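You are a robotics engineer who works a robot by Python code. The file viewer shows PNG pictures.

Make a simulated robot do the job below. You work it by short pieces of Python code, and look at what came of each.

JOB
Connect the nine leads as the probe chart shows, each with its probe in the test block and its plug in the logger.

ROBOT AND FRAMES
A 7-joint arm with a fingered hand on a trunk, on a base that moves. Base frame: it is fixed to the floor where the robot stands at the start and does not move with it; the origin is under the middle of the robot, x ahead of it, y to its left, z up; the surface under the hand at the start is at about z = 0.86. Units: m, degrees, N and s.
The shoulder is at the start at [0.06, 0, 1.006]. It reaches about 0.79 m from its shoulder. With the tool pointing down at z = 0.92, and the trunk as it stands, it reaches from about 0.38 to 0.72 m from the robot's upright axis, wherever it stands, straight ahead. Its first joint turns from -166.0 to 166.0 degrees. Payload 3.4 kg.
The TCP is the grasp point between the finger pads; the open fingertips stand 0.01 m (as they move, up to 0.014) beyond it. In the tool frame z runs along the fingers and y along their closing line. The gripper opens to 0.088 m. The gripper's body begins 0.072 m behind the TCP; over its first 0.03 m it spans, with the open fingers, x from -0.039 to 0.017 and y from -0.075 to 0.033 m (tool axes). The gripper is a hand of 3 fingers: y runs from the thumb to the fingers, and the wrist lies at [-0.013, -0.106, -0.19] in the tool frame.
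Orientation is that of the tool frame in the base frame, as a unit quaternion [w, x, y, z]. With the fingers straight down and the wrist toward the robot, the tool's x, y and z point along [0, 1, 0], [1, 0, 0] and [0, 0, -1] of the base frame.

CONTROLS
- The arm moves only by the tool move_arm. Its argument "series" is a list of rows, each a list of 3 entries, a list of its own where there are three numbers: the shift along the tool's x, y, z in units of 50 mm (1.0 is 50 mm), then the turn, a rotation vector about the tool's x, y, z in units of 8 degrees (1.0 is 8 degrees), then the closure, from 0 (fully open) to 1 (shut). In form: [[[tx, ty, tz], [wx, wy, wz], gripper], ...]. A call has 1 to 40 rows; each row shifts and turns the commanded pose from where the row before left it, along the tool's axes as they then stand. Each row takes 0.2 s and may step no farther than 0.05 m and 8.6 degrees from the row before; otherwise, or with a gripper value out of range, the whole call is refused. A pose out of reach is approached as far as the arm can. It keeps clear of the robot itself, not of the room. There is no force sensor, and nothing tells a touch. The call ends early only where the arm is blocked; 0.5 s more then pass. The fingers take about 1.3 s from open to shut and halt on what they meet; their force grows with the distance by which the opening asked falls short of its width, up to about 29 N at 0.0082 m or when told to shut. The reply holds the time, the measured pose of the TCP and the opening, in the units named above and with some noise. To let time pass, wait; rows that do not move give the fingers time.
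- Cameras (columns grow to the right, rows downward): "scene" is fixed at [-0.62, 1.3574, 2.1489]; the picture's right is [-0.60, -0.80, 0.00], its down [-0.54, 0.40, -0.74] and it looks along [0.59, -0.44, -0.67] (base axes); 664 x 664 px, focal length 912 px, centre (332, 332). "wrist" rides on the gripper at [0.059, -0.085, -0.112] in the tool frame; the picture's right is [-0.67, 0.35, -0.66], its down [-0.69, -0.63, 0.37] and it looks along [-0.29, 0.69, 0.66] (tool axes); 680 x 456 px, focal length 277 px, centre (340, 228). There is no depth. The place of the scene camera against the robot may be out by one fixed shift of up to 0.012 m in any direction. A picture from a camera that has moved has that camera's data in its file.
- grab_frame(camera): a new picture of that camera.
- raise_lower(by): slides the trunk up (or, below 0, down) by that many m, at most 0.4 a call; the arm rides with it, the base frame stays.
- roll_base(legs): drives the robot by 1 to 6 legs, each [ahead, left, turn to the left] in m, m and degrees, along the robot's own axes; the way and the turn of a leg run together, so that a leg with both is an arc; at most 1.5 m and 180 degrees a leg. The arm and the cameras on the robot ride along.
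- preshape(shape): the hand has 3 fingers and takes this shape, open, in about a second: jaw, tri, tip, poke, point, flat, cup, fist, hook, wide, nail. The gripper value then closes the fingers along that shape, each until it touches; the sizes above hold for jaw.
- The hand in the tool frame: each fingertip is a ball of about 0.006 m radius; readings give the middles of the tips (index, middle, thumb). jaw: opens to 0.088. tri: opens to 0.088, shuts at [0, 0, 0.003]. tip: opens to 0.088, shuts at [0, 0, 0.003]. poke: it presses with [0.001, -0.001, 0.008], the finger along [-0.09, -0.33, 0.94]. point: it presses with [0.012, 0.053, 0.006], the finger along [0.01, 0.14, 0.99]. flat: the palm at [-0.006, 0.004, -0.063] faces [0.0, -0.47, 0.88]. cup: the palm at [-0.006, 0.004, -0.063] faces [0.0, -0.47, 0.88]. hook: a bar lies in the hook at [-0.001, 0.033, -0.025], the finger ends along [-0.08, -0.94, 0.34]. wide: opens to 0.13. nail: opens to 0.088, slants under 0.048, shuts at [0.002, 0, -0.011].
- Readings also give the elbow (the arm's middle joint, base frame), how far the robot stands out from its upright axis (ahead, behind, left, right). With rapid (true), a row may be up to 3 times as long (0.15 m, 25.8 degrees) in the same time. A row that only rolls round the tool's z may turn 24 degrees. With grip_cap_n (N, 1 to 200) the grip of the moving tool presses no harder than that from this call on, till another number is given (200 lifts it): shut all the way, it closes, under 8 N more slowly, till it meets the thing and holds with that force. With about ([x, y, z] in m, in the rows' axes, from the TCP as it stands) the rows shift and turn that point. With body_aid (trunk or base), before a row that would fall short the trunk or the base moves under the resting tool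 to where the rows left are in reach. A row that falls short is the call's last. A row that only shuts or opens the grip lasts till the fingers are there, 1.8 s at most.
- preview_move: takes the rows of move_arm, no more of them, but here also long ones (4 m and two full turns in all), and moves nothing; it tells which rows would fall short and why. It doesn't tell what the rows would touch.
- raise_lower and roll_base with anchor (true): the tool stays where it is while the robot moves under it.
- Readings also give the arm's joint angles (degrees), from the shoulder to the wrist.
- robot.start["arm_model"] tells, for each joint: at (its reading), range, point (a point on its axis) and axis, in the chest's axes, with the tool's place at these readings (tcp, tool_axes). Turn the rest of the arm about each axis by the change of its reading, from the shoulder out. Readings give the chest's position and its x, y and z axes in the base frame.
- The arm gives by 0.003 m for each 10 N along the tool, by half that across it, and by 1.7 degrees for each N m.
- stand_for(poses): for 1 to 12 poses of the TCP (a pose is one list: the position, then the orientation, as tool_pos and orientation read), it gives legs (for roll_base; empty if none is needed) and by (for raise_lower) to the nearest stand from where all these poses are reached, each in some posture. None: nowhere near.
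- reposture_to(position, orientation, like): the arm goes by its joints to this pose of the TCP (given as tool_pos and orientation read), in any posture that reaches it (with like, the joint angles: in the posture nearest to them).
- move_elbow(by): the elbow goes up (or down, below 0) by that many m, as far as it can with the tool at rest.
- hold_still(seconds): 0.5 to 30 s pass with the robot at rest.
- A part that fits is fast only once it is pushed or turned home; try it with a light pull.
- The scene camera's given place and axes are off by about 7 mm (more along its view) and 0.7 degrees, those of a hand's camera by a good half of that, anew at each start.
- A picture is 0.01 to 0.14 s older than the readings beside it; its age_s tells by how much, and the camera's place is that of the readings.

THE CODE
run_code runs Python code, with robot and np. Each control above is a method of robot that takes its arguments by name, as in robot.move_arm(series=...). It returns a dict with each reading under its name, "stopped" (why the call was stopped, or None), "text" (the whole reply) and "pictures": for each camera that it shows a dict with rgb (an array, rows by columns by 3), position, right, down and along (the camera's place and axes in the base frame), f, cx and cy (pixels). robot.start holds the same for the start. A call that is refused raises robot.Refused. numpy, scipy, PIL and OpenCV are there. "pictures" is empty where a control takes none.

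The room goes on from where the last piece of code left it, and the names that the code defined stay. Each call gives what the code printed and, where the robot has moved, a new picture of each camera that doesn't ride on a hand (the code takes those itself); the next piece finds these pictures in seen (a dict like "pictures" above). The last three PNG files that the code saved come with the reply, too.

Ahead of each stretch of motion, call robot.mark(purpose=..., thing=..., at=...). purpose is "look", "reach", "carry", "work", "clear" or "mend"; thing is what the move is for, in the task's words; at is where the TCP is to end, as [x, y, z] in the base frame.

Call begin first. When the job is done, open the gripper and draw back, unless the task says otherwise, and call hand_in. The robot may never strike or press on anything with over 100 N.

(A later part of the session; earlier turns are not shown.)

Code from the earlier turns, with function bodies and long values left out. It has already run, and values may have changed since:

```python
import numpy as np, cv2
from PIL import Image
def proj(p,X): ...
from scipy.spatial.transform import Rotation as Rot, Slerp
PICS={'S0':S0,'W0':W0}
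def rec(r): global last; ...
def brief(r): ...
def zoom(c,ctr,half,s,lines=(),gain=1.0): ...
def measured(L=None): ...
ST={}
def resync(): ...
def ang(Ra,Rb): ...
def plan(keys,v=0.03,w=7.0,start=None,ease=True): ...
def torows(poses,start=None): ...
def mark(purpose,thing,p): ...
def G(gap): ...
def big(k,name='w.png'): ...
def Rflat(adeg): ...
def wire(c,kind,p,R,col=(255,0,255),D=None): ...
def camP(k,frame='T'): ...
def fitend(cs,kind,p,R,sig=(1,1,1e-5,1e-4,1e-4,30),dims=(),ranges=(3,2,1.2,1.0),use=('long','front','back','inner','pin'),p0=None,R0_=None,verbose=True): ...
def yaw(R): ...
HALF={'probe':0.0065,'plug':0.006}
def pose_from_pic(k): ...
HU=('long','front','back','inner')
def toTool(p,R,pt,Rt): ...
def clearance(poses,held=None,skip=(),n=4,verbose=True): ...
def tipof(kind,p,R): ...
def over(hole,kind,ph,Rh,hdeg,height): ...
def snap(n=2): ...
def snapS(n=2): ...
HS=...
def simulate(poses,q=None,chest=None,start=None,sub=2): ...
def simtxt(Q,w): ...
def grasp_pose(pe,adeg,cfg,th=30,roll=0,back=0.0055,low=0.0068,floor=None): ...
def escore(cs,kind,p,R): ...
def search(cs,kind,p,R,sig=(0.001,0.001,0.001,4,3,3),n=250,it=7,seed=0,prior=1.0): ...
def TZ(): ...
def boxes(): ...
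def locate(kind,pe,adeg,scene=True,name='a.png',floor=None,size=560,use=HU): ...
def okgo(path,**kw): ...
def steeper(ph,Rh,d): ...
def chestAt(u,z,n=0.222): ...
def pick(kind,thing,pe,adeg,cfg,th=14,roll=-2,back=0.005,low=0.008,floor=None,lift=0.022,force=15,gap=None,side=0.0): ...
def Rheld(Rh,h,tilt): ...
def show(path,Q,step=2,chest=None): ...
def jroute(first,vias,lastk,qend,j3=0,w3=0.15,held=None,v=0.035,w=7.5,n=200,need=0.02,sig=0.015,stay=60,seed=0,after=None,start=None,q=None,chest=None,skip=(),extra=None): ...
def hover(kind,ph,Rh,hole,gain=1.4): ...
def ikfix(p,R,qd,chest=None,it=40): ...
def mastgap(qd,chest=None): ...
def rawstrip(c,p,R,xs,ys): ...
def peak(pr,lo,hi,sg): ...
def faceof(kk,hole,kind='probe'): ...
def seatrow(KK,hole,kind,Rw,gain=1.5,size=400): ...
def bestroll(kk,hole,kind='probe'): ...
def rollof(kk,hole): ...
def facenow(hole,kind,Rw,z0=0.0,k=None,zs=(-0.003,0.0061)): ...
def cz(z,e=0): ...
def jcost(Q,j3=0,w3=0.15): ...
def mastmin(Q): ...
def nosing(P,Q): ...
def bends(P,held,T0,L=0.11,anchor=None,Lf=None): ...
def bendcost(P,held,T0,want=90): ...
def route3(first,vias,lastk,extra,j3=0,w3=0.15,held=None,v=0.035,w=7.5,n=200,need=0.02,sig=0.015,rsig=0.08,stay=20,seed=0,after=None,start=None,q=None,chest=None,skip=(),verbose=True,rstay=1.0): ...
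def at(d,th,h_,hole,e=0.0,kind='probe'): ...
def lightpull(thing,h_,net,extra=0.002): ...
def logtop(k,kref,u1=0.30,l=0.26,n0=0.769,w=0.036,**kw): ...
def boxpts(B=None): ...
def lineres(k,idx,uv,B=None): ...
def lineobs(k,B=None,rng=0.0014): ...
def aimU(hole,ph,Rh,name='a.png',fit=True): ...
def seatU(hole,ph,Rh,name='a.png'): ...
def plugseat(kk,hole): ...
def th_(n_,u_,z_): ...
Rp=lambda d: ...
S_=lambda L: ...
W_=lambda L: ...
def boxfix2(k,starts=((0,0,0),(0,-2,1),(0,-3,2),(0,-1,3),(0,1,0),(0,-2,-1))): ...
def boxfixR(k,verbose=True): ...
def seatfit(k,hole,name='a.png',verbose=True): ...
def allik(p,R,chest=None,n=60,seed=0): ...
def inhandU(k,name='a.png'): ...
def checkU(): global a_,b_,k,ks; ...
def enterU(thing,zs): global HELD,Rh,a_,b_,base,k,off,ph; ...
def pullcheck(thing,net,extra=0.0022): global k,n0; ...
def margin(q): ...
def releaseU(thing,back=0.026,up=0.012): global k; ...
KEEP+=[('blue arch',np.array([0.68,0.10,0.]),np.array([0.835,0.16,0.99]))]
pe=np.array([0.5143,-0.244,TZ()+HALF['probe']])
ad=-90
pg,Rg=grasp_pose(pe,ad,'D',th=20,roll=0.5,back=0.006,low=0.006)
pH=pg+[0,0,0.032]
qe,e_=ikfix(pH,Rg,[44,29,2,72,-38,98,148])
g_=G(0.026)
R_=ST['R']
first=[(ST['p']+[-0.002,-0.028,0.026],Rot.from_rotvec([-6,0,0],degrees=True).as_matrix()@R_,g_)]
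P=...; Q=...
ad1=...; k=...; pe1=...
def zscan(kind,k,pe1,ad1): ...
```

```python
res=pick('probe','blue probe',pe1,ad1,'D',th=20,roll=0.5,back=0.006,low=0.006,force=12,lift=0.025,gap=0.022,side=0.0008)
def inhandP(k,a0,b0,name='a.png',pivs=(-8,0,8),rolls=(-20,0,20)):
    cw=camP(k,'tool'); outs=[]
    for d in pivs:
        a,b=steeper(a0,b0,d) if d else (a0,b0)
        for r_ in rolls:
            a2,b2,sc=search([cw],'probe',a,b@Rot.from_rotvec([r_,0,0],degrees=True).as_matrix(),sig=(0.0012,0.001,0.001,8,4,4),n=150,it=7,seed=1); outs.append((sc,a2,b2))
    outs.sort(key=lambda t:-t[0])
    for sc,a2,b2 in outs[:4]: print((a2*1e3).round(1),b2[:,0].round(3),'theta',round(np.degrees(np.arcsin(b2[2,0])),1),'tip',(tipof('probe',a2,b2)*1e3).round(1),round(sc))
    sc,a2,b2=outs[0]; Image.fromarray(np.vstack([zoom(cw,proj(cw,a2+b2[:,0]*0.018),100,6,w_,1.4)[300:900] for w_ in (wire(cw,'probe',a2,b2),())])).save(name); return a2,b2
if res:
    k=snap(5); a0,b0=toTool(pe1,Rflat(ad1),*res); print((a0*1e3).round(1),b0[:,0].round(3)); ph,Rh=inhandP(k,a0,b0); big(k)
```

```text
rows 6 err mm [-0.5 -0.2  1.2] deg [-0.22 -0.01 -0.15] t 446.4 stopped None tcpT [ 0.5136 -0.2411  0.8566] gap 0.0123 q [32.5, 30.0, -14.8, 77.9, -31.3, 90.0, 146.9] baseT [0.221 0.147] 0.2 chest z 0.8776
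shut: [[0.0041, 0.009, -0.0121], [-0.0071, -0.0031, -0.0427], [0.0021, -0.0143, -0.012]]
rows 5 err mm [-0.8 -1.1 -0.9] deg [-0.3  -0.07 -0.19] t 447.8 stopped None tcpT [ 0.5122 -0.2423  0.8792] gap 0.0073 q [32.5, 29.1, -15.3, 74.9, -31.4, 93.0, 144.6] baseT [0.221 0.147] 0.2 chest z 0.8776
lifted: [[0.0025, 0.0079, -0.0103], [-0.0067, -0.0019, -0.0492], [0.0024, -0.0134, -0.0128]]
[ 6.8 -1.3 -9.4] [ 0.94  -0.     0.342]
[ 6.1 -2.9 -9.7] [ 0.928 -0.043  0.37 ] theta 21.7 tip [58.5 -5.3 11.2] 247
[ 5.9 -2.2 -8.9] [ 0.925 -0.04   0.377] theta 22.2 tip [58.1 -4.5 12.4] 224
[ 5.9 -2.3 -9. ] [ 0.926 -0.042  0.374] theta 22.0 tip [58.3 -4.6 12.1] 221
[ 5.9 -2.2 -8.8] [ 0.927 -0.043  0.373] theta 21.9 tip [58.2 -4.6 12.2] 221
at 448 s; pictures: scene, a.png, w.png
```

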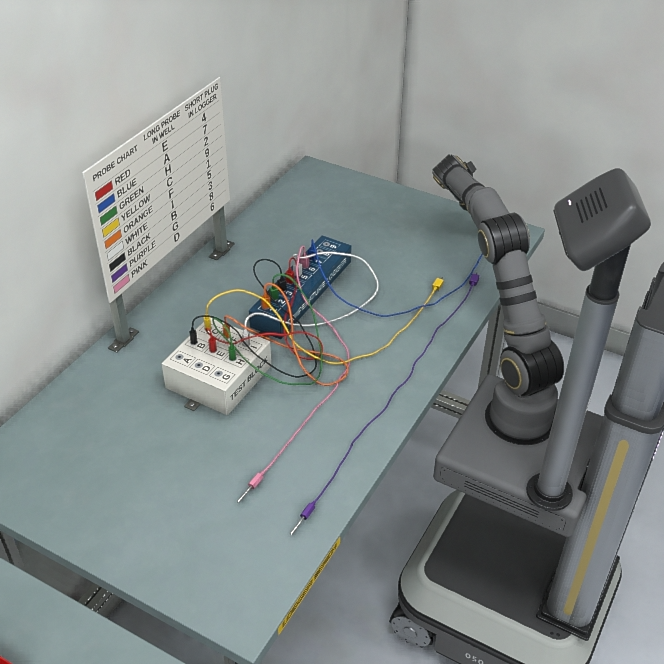

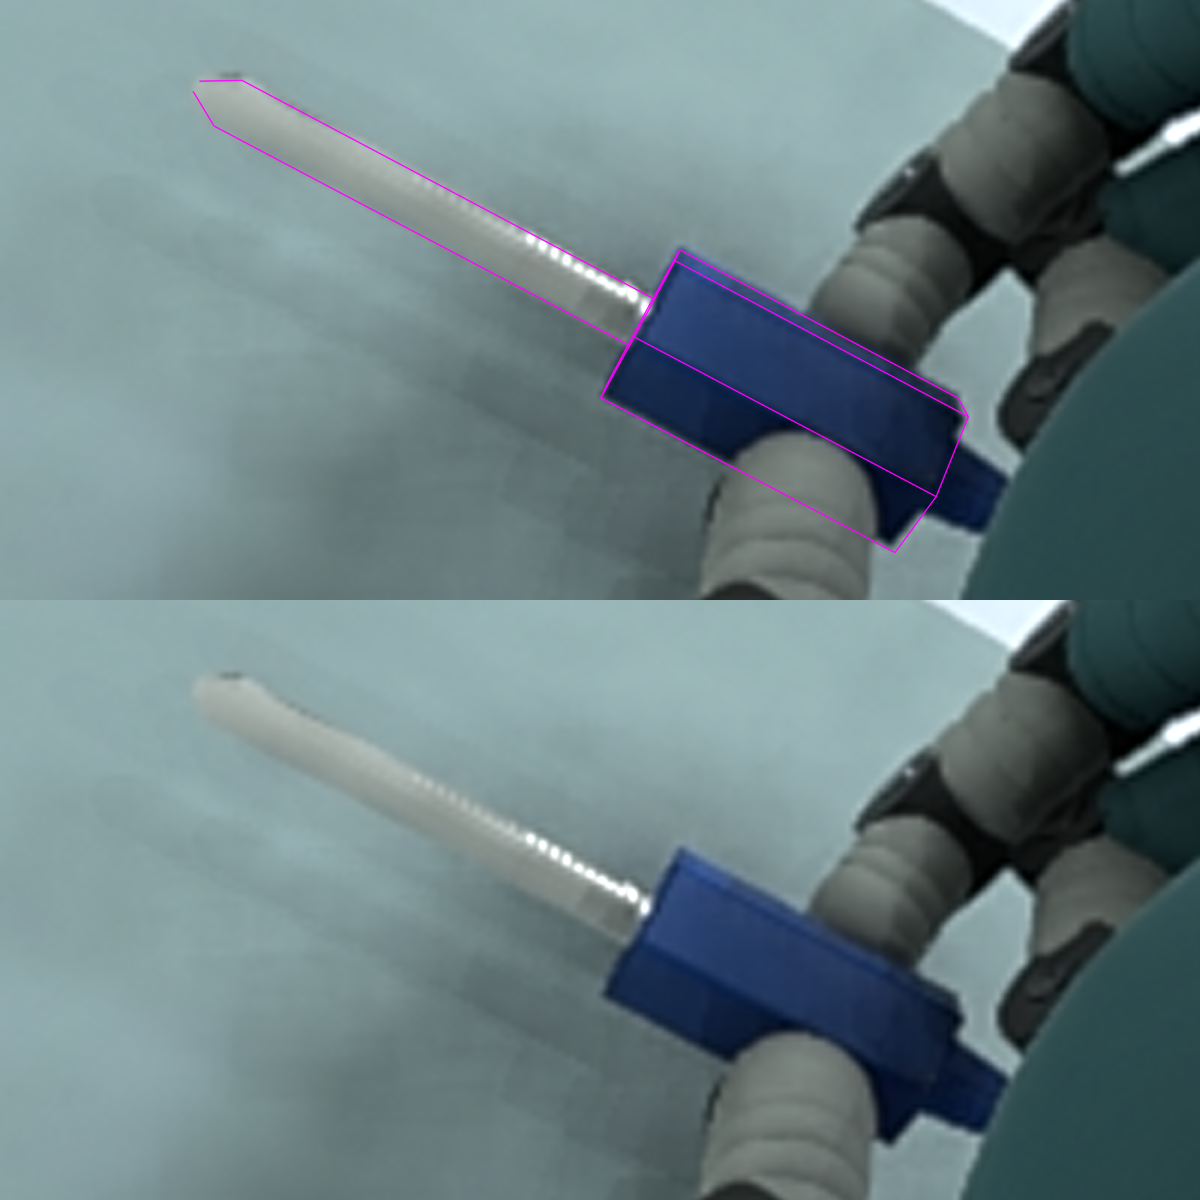

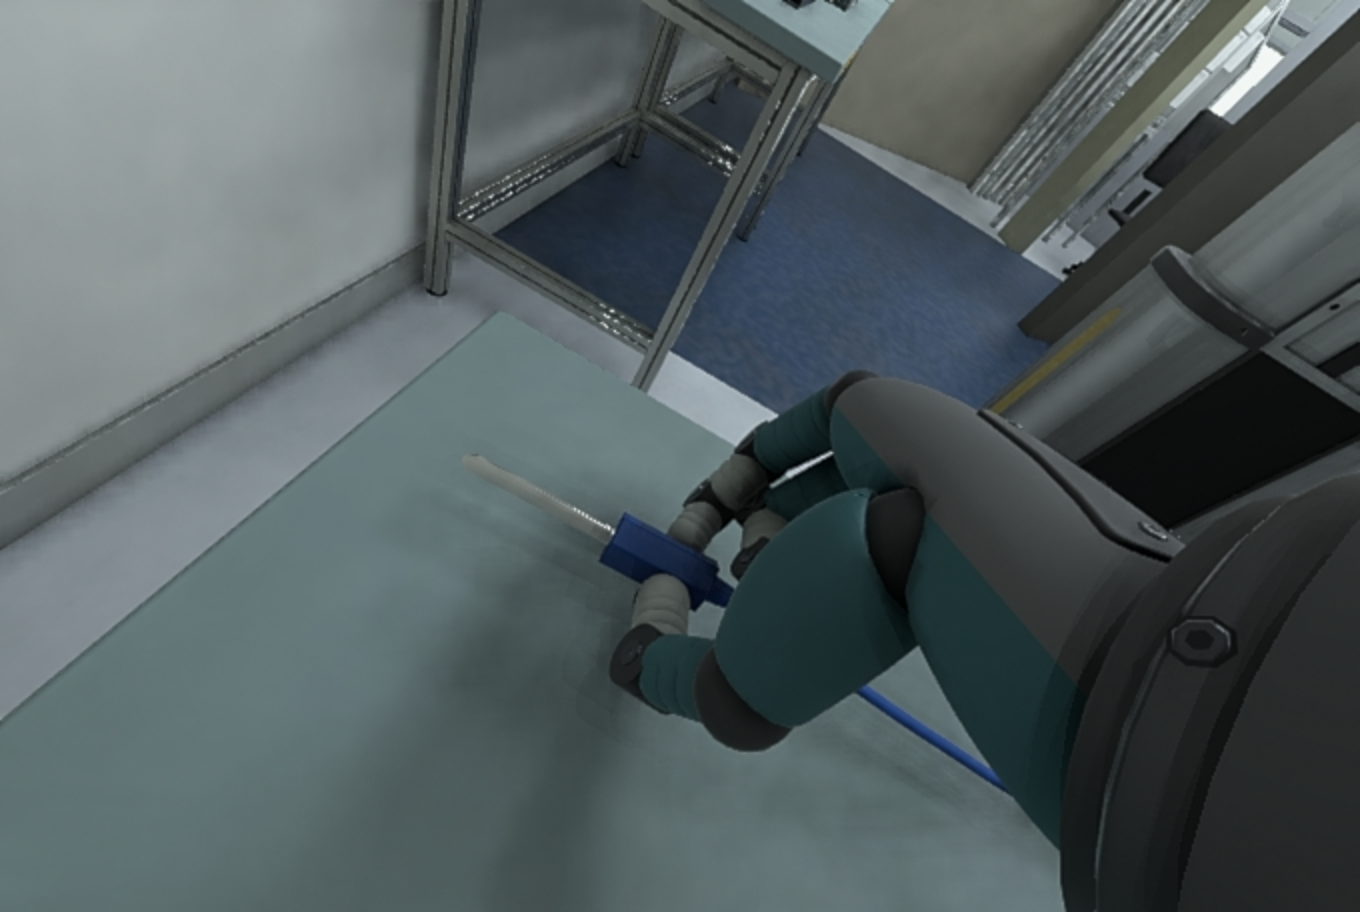

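```python
HELD=('probe',ph,Rh); hole='A'; print(ang(ST['R'],Rheld(Rh,89,90)))
vias=[(np.array([0.535,-0.215,0.925]),Rheld(Rh,122,88)),(np.array([0.580,-0.150,0.972]),Rheld(Rh,190,86))]
lastk=[(np.array([0.612,-0.045,1.02]),Rheld(Rh,262,84),1.0)]
P,Q,c=route3([],vias,lastk,nosing,j3=0,held=HELD,rsig=0.05,n=120,v=0.03,w=7.5,need=0.015,stay=60,rstay=4)
clearance(P[1:],HELD,n=5); show(P,Q,3)
p4,R4=over('A','probe',ph,Rh,-60,0.030); ch=chestAt(0.53,0.877)
P2=plan([(np.array([0.70,0.45,1.07]),Rheld(Rh,278,68),1.0),(np.array([0.81,0.525,1.075]),Rheld(Rh,295,25),1.0),(p4,R4,1.0)],start=(P[-1][0]+[0,0.38,0],P[-1][1],1.0))
Q2,w_=simulate(P2,q=Q[-1],chest=ch,start=(P[-1][0]+[0,0.38,0],P[-1][1])); print(simtxt(Q2,w_),mastmin(Q2))
print(robot.preview_move(series=torows(P[:40]))['text'][:100])
```

```text
2.856806442567655
route 25 rows cost 20.5 extra 0.0 short 0.0 nudges [[0.0, 0.0, 11.0], [1.0, 2.0, 0.0]] [ 7. 17.]
end [ 35.  -5. -12.  90.  32.  73. -34.] j1 32..37 j4 77..91 j5 -34..32 j6 67..91 j7 -34..143 step 9 miss 0 elbow [0.29 0.13 1.14] mast 0.264
clear: table 30mm body@0, blue arch 111mm pin@23, white arch 115mm pin@23, pink arch 149mm pin@23, logger 170mm pin@18
[ 0.515 -0.239  0.886] h -87 dip 70 [ 32.  26. -15.  77. -32.  91. 143.] [0.4  0.06 1.1 ]
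[ 0.529 -0.223  0.924] h -51 dip 71 [ 32.  13. -12.  87. -34.  81. 126.] [0.36 0.09 1.12]
[ 0.544 -0.204  0.945] h -18 dip 72 [ 33.   5. -10.  91. -30.  73. 104.] [0.33 0.11 1.13]
[ 0.559 -0.185  0.956] h 21 dip 74 [ 35.   3. -10.  89. -22.  71.  79.] [0.32 0.11 1.14]
[ 0.573 -0.164  0.965] h 59 dip 74 [ 36.   3.  -9.  86. -13.  71.  54.] [0.32 0.11 1.14]
[ 0.586 -0.137  0.978] h 76 dip 74 [37.  0. -8. 88. -4. 68. 31.] [0.31 0.12 1.14]
[ 0.597 -0.105  0.993] h 84 dip 74 [36. -3. -9. 89.  8. 67.  7.] [0.3  0.13 1.14]
[ 0.606 -0.071  1.008] h 86 dip 74 [ 36.  -5. -10.  90.  21.  69. -16.] [0.29 0.13 1.14]
[ 0.612 -0.045  1.02 ] h 82 dip 74 [ 35.  -5. -12.  90.  32.  73. -34.] [0.29 0.13 1.14]
end [ -9.  19.   3.  80. -77.  33.   9.] j1 -9..34 j4 67..88 j5 -77..31 j6 33..74 j7 -33..9 step 15 miss 0 0.265
every row is in reach
fingertips at the last pose, as now bent (base frame): [[0.585, 0.209, 1.031],
at 448 s; pictures: scene
```

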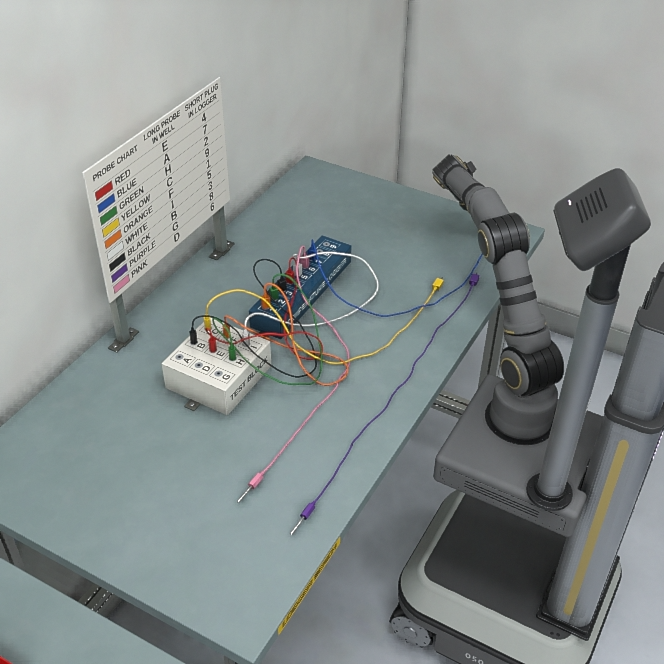

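```python
mark('carry','blue probe',over('A','probe',ph,Rh,-60,-0.0425)[0]); okgo(P,grip_cap_n=16); print(last['fingertips'])
k=snap(5); a_,b_=inhandP(k,ph,Rh,pivs=(-16,-8,0),rolls=(0,)); big(k); ks=snapS(4)
Image.fromarray(PICS[ks]['rgb']).crop((150,120,560,430)).resize((1435,1085),Image.BICUBIC).save('s.png')
```

```text
rows 25 err mm [-0.  0. -0.] deg [ 0.   -0.27 -0.03] t 453.7 stopped None tcpT [ 0.6116 -0.0454  1.0201] gap 0.0064 q [33.3, -4.6, -13.8, 89.7, 32.4, 73.4, -34.7] baseT [0.221 0.147] 0.2 chest z 0.8776
[[0.0025, 0.0079, -0.0103], [-0.0068, -0.0006, -0.0495], [0.0024, -0.0121, -0.0121]]
[ 6.7 -2.6 -9.7] [0.942 0.006 0.336] theta 19.6 tip [60.  -2.3  9.3] 214
[ 6.  -1.  -7.6] [0.931 0.019 0.364] theta 21.3 tip [58.6  0.  13. ] 200
[  6.3  -3.  -10.6] [ 0.976 -0.094  0.198] theta 11.4 tip [61.5 -8.4  0.6] 191
at 454 s; pictures: scene, a.png, w.png, s.png
```

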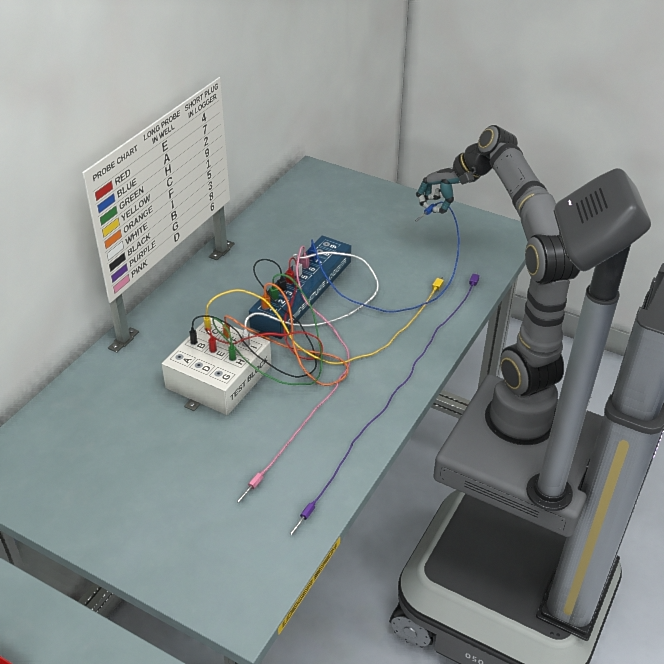

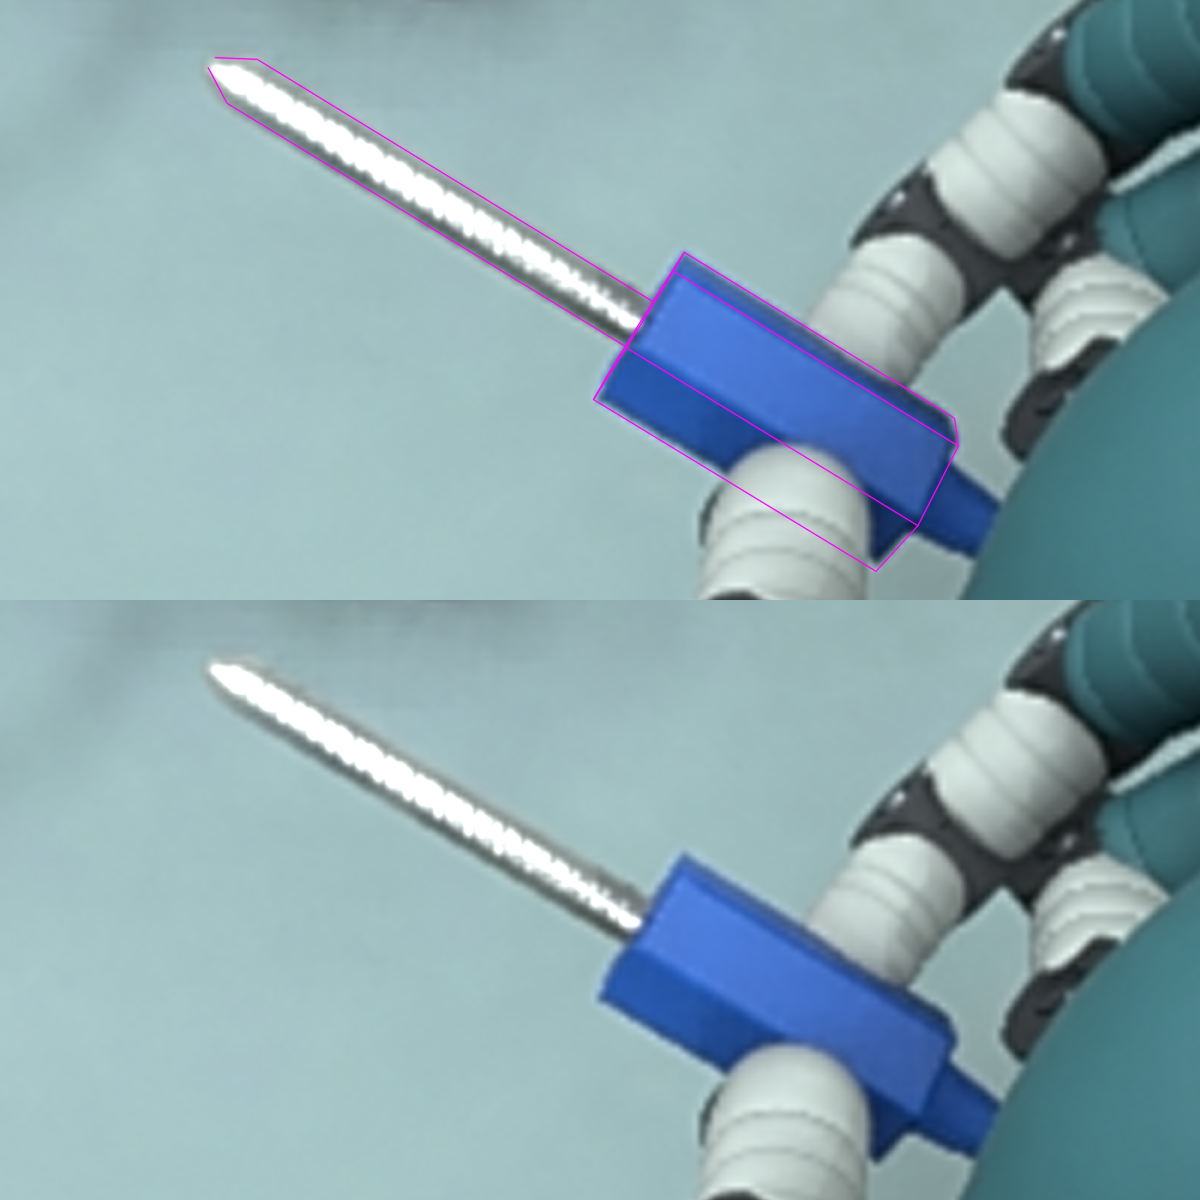

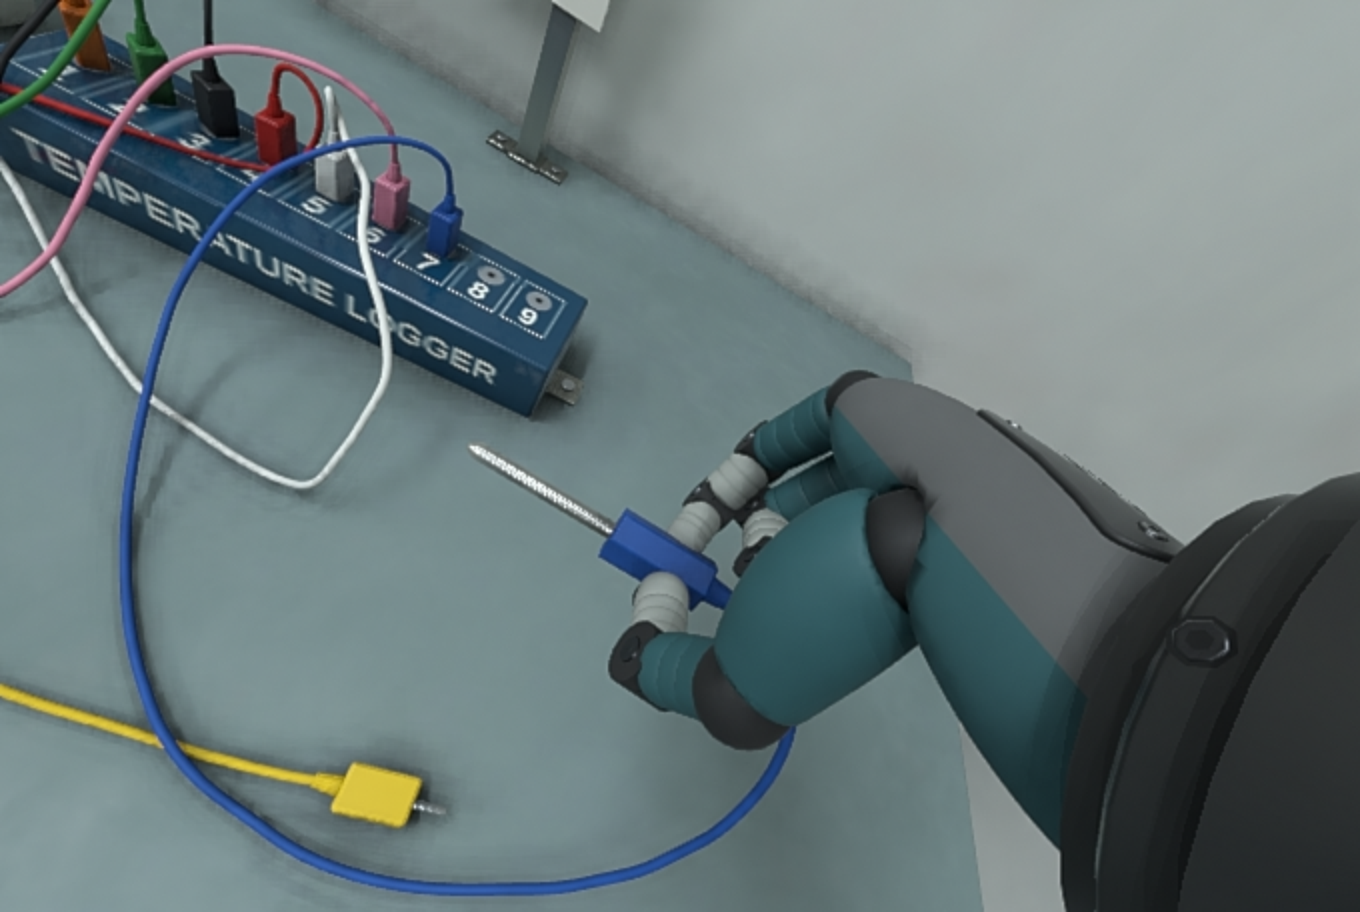

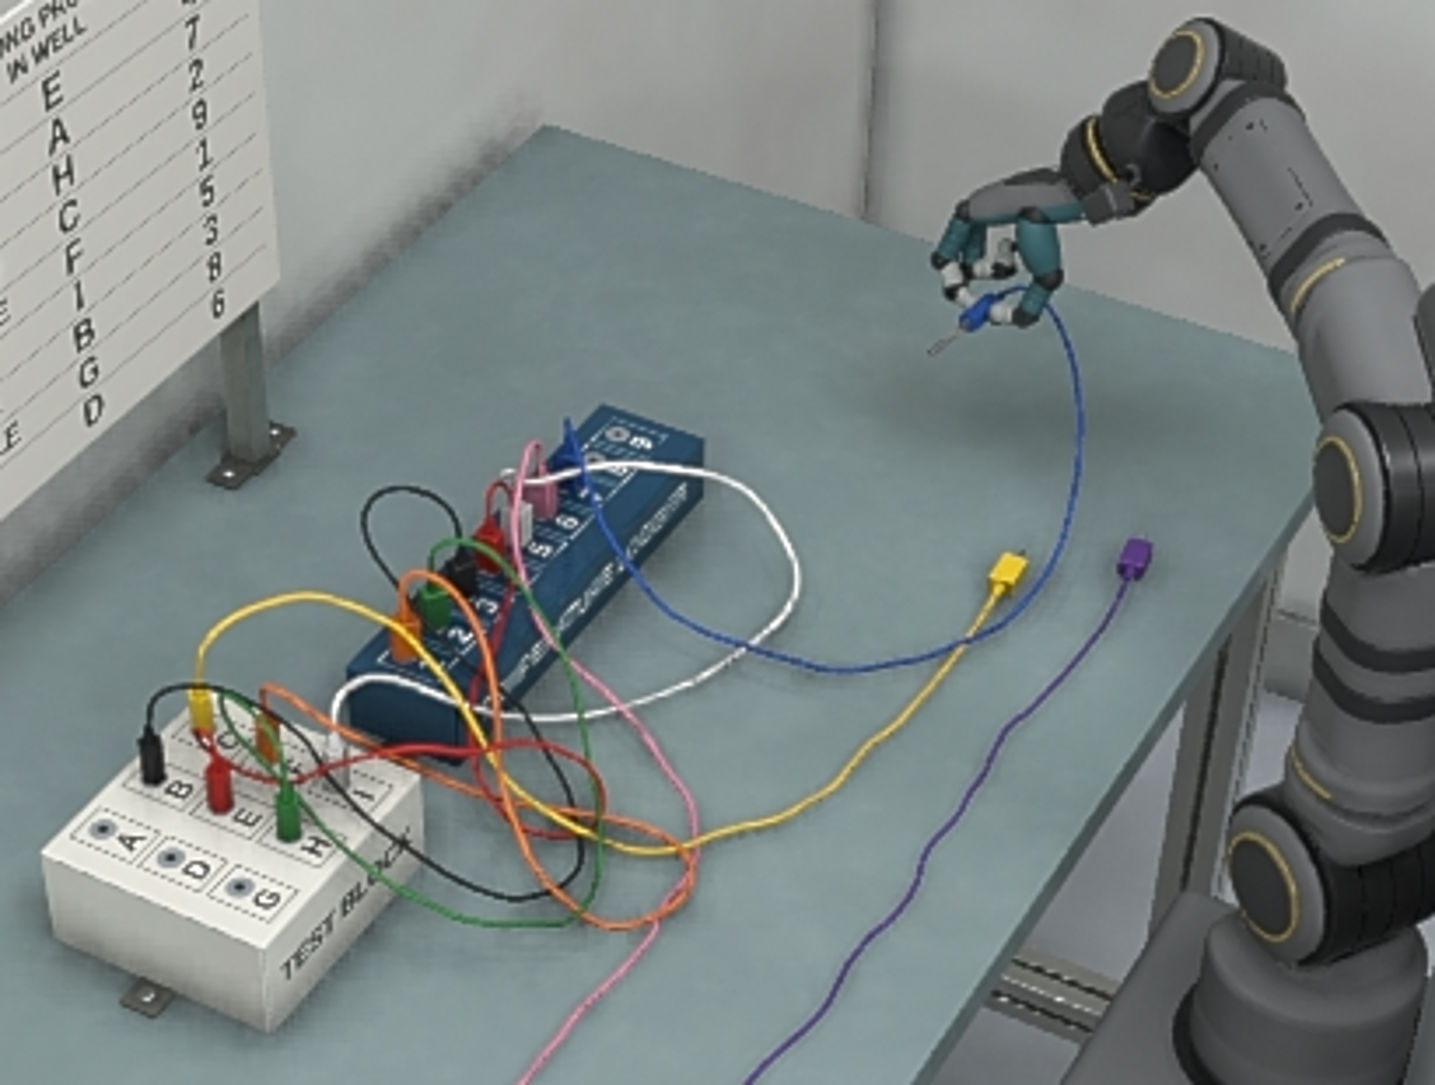

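```python
ph,Rh=a_,b_; HELD=('probe',ph,Rh)
r=rec(robot.roll_base(legs=[[0,0.40,0]])); resync(); brief(r); print(last['fingertips'])
k=snap(5); a_,b_=inhandP(k,ph,Rh,pivs=(-16,-8,0),rolls=(0,)); big(k); ks=snapS(4)
Image.fromarray(PICS[ks]['rgb']).crop((150,170,560,480)).resize((1435,1085),Image.BICUBIC).save('s.png')
```

```text
t 456.3 stopped None tcpT [0.61   0.3517 1.0183] gap 0.0069 q [33.4, -4.4, -13.9, 89.7, 32.4, 73.3, -34.8] baseT [0.22 0.55] 0.1 chest z 0.8782
[[0.0033, 0.0078, -0.01], [-0.0068, -0.0006, -0.0495], [0.0029, -0.0136, -0.0111]]
[ 7.7 -2.7 -9.4] [ 0.949 -0.011  0.314] theta 18.3 tip [61.3 -3.3  8.4] 220
[ 7.5 -2.4 -9.1] [ 0.946 -0.008  0.323] theta 18.9 tip [60.9 -2.9  9.2] 217
[ 5.5 -1.4 -8.3] [ 0.961 -0.048  0.271] theta 15.7 tip [59.8 -4.1  7. ] 145
at 457 s; pictures: scene, a.png, w.png, s.png
```

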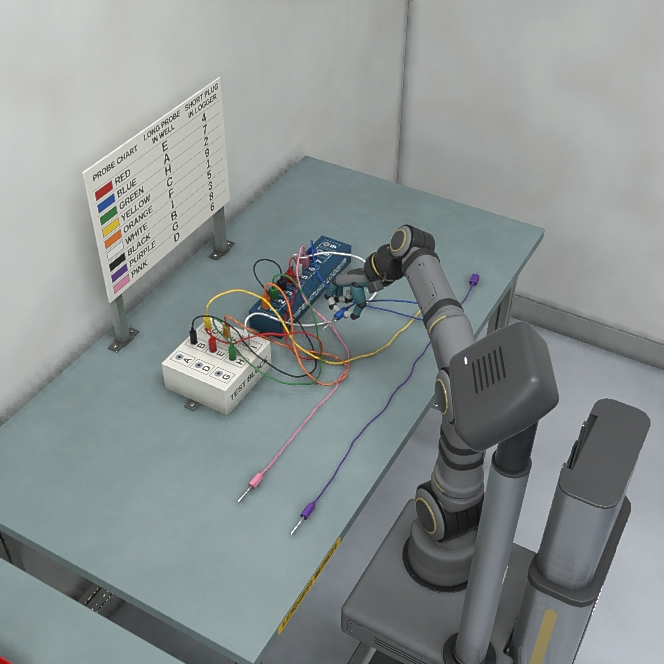

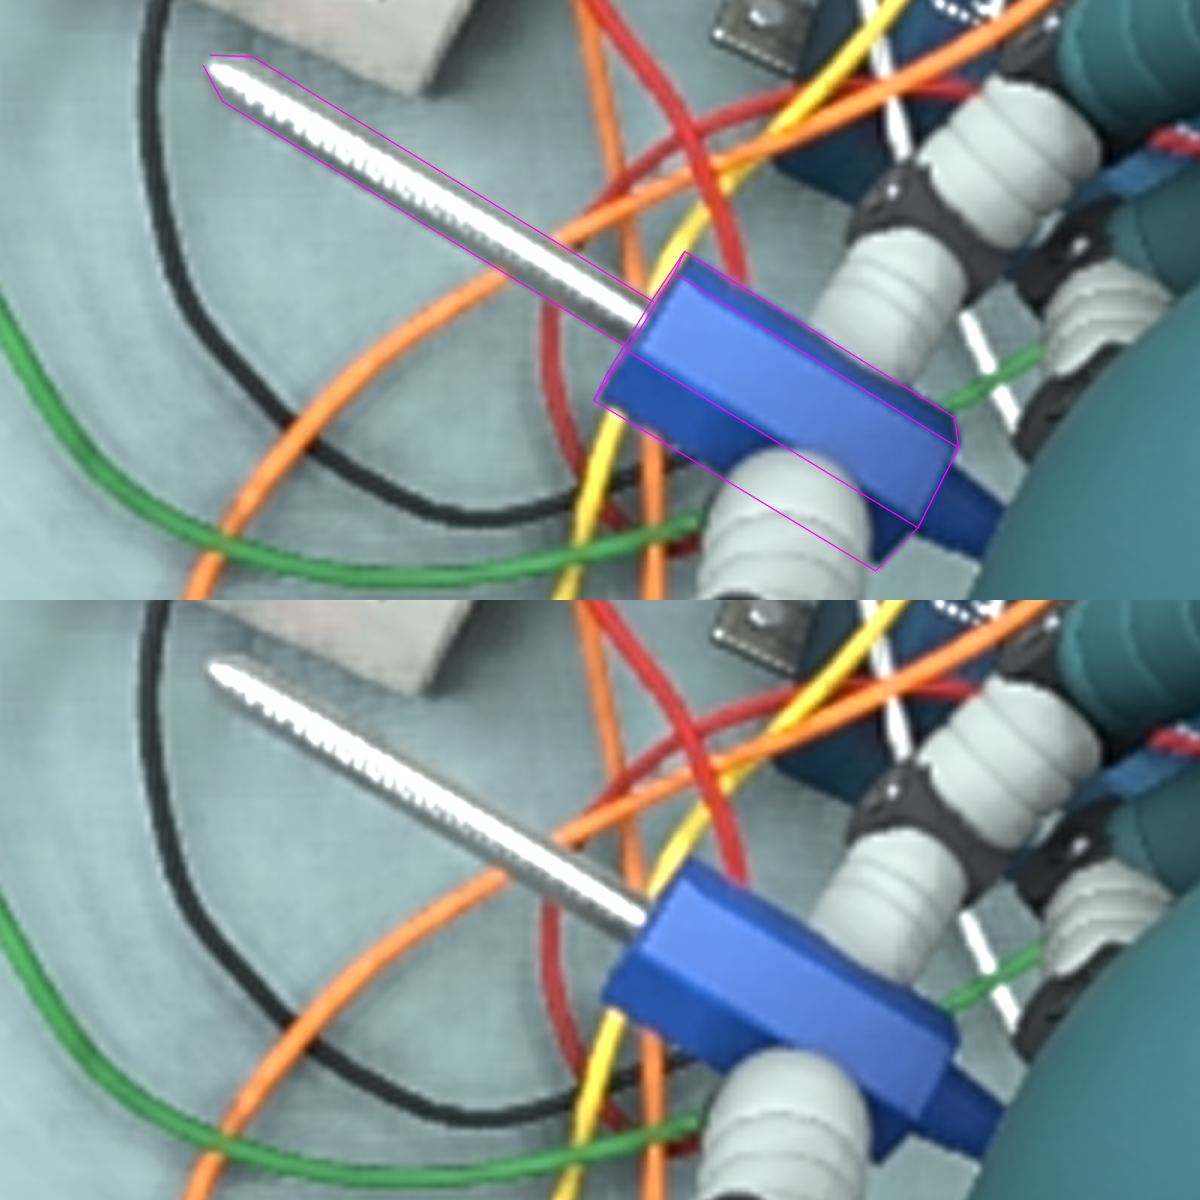

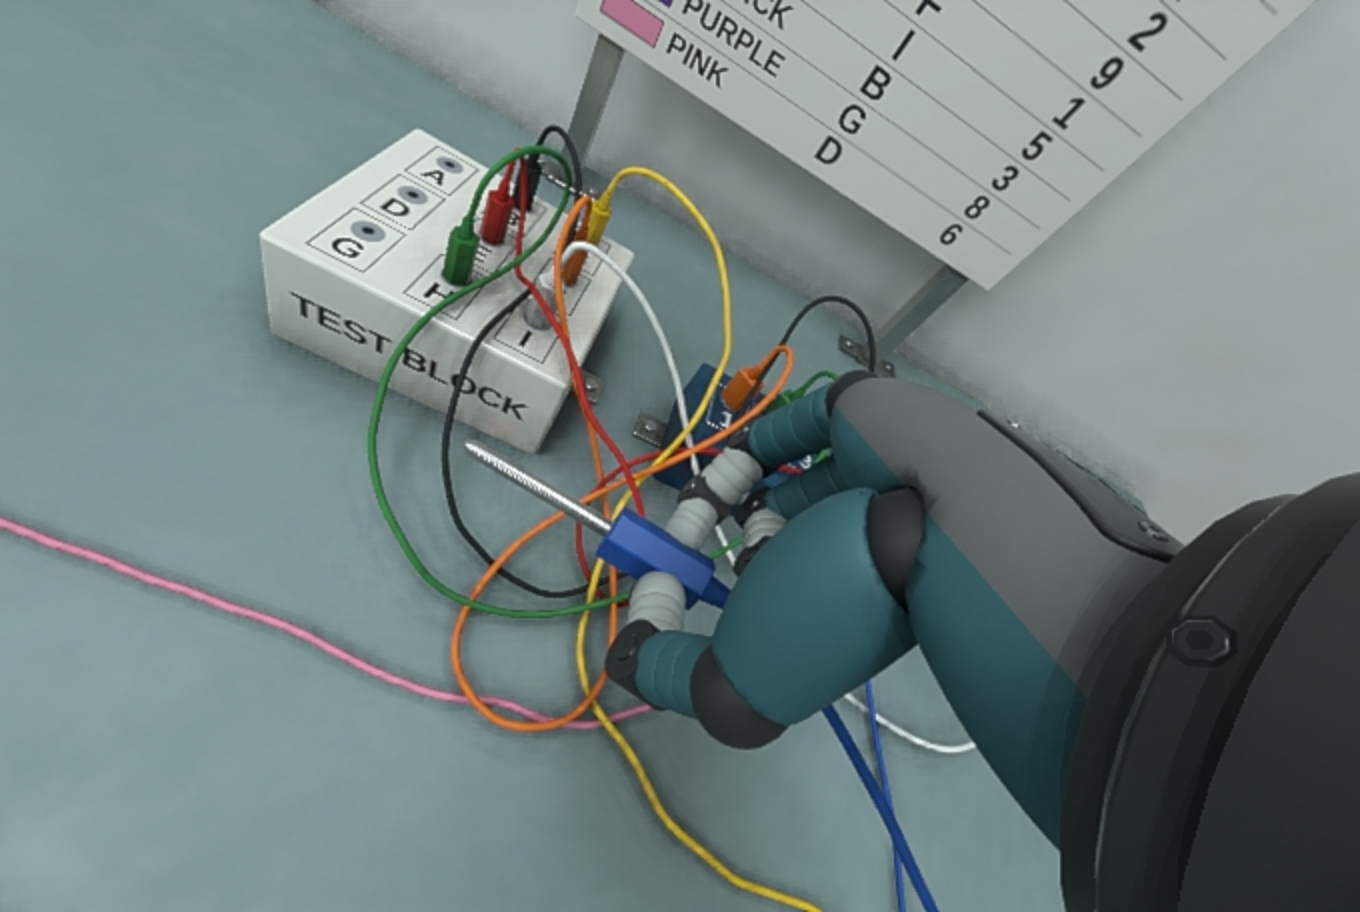

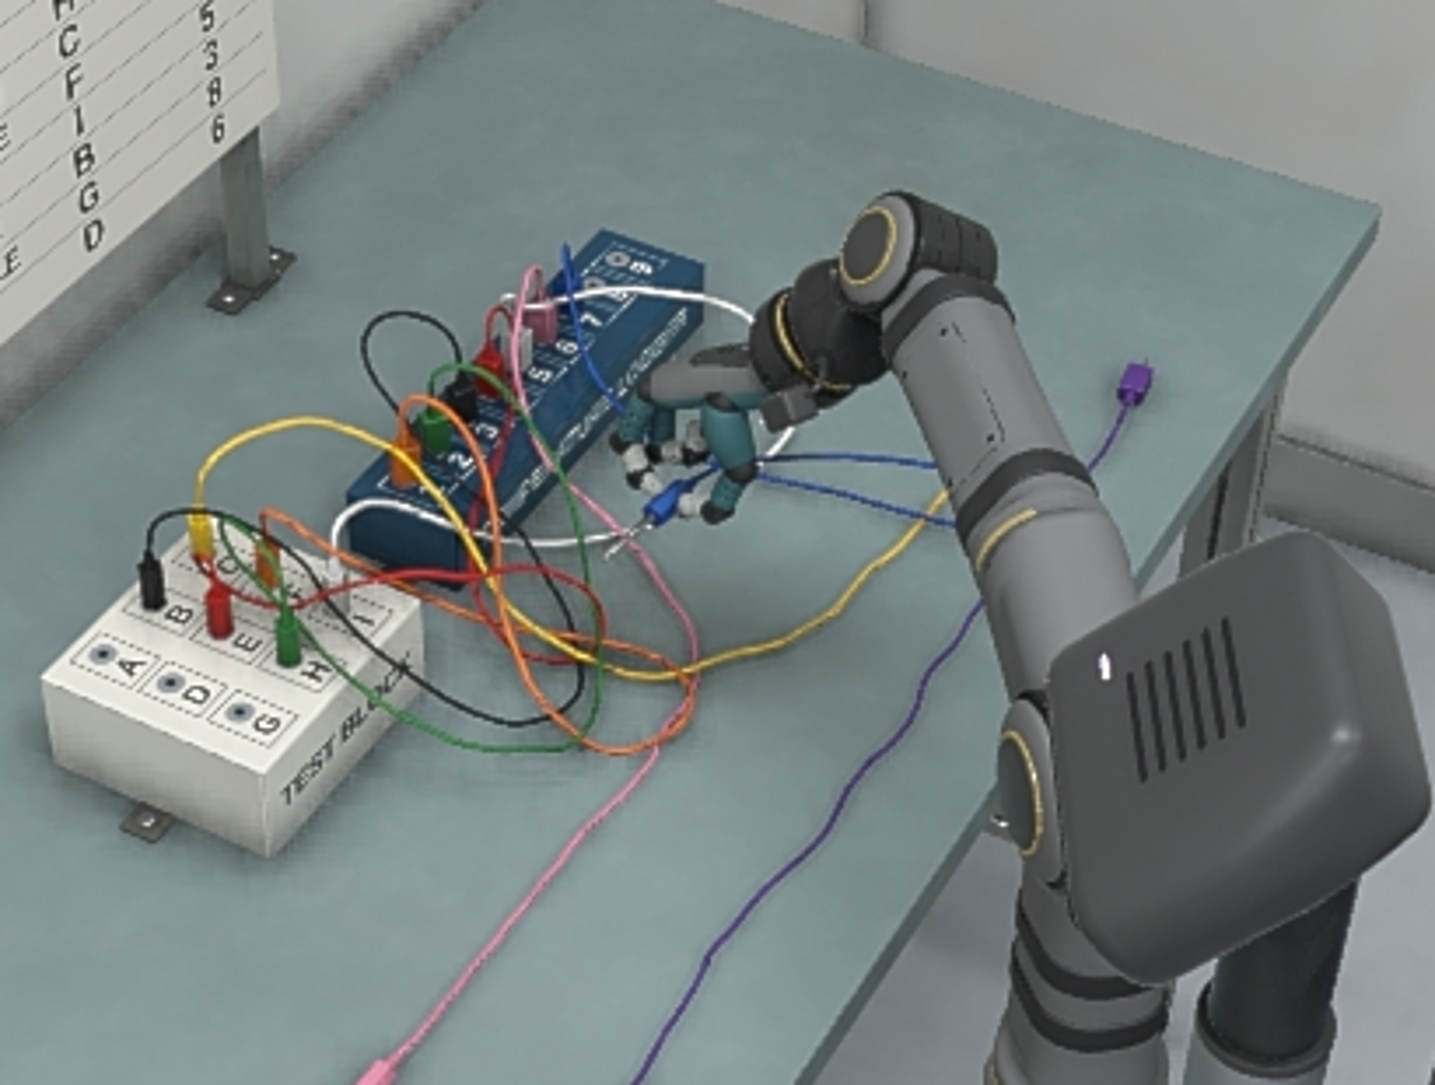

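```python
ph,Rh=a_,b_; HELD=('probe',ph,Rh); hole='A'; h=-60
KEEP+=[('green loop',np.array([0.775,0.44,0.]),np.array([0.87,0.49,1.015]))]
p4,R4=over('A','probe',ph,Rh,h,0.030); print(p4.round(3))
vias=[(np.array([0.675,0.445,1.065]),Rheld(Rh,278,70)),(np.array([0.785,0.530,1.085]),Rheld(Rh,296,34))]
lastk=[(p4+[-0.012,0.006,0.028],Rheld(Rh,h,7),1.0),(p4,R4,1.0)]
aft=plan([over(hole,'probe',*steeper(ph,Rh,5),h,-0.045)+(1.0,)],start=(p4,R4,1.0))
T0=(0.54,0.14)
P,Q,c=route3([],vias,lastk,lambda P,Q:1.0*bendcost(P,HELD,T0,want=-90)+nosing(P,Q),j3=0,held=HELD,after=aft,rsig=0.08,n=250,v=0.03,w=7,need=0.02,stay=40,rstay=3)
clearance(P,HELD,n=6); show(P,Q[:len(P)],2); print(bends(P,HELD,T0)[::2].round().T); clearance(aft[-1:],None,n=4)
```

```text
[0.883 0.519 1.021]
route 16 rows cost 25.5 extra 6.2 short 0.0 nudges [[0.0, 0.0, -0.0], [-1.0, -11.0, -7.0]] [4. 8.]
end [ -5.  21.   5.  90. -92.  29.  26.] j1 -5..32 j4 74..90 j5 -92..31 j6 29..73 j7 -35..26 step 16 miss 0 elbow [0.41 0.56 1.11] mast 0.259
clear: green loop 20mm tip_@15, block 30mm pin@15, in B 39mm pin@15, tail B 43mm pin@15, in E 54mm pin@15, tail E 54mm tip_@15
[0.629 0.385 1.037] h 82 dip 80 [ 30.  -6. -10.  87.  29.  73. -35.] [0.29 0.54 1.14]
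[0.66  0.429 1.059] h 18 dip 88 [ 25.  -6.  -3.  83.  22.  70. -35.] [0.29 0.54 1.14]
[0.7   0.469 1.07 ] h -57 dip 78 [ 20.  -5.   5.  81.  11.  62. -32.] [0.29 0.55 1.14]
[0.741 0.502 1.076] h -57 dip 65 [ 16.  -3.  12.  81.  -4.  52. -27.] [0.3  0.55 1.14]
[0.783 0.519 1.078] h -57 dip 52 [ 12.   2.  16.  79. -21.  45. -21.] [0.32 0.55 1.14]
[0.828 0.523 1.071] h -59 dip 39 [  8.  10.  17.  75. -39.  41. -18.] [0.36 0.55 1.13]
[0.867 0.525 1.052] h -60 dip 27 [  2.  17.  14.  75. -60.  37. -10.] [0.39 0.55 1.12]
[0.883 0.519 1.021] h -60 dip 18 [ -4.  19.   7.  82. -83.  32.   9.] [0.4  0.56 1.11]
[[ 63.  78.  93. 108. 122. 136. 149. 152.]
 [ -7. -14. -19. -25. -34. -44. -60. -88.]]
clear: block 9mm tip_@0, green loop 19mm tip_@0, in E 24mm tip_@0, in B 28mm ttip@0
at 457 s; pictures: none, as the robot has not moved
```

```python
okgo(P); print(last['fingertips'])
k,ks,a_,b_=hover('probe',ph,Rh,hole)
```

```text
rows 16 err mm [ 2.2  1.8 -0.7] deg [ 0.14 -0.1   0.2 ] t 460.3 stopped None tcpT [0.885  0.5199 1.0193] gap 0.0063 q [-5.1, 18.6, 5.3, 81.9, -81.6, 31.5, 8.8] baseT [0.22 0.55] 0.1 chest z 0.8782
[[0.0034, 0.0081, -0.0109], [-0.0068, -0.0006, -0.0495], [0.0038, -0.0129, -0.0122]]
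rings ['A', 'D']
  in hand [ 6.5 -1.2 -9. ] [0.935 0.095 0.342] tip [59.3  4.2 10.3] 158
  in hand [ 6.5 -1.2 -9. ] [0.932 0.1   0.348] tip [59.2  4.5 10.6] 152
  in hand [  9.3  -3.8 -12.7] [ 0.983 -0.027  0.182] tip [64.8 -5.4 -2.4] 139
  in hand [  8.   -2.3 -10.2] [ 0.982 -0.014  0.191] tip [63.5 -3.1  0.6] 139
W191 S154 pic-cmd [ 1.6  1.4 -0.5] axis [ 0.11   0.029 -0.994] theta 20.0 tip - hole [10.1  3.6 30.7]
at 460 s; pictures: scene, w.png, a.png, s.png
```

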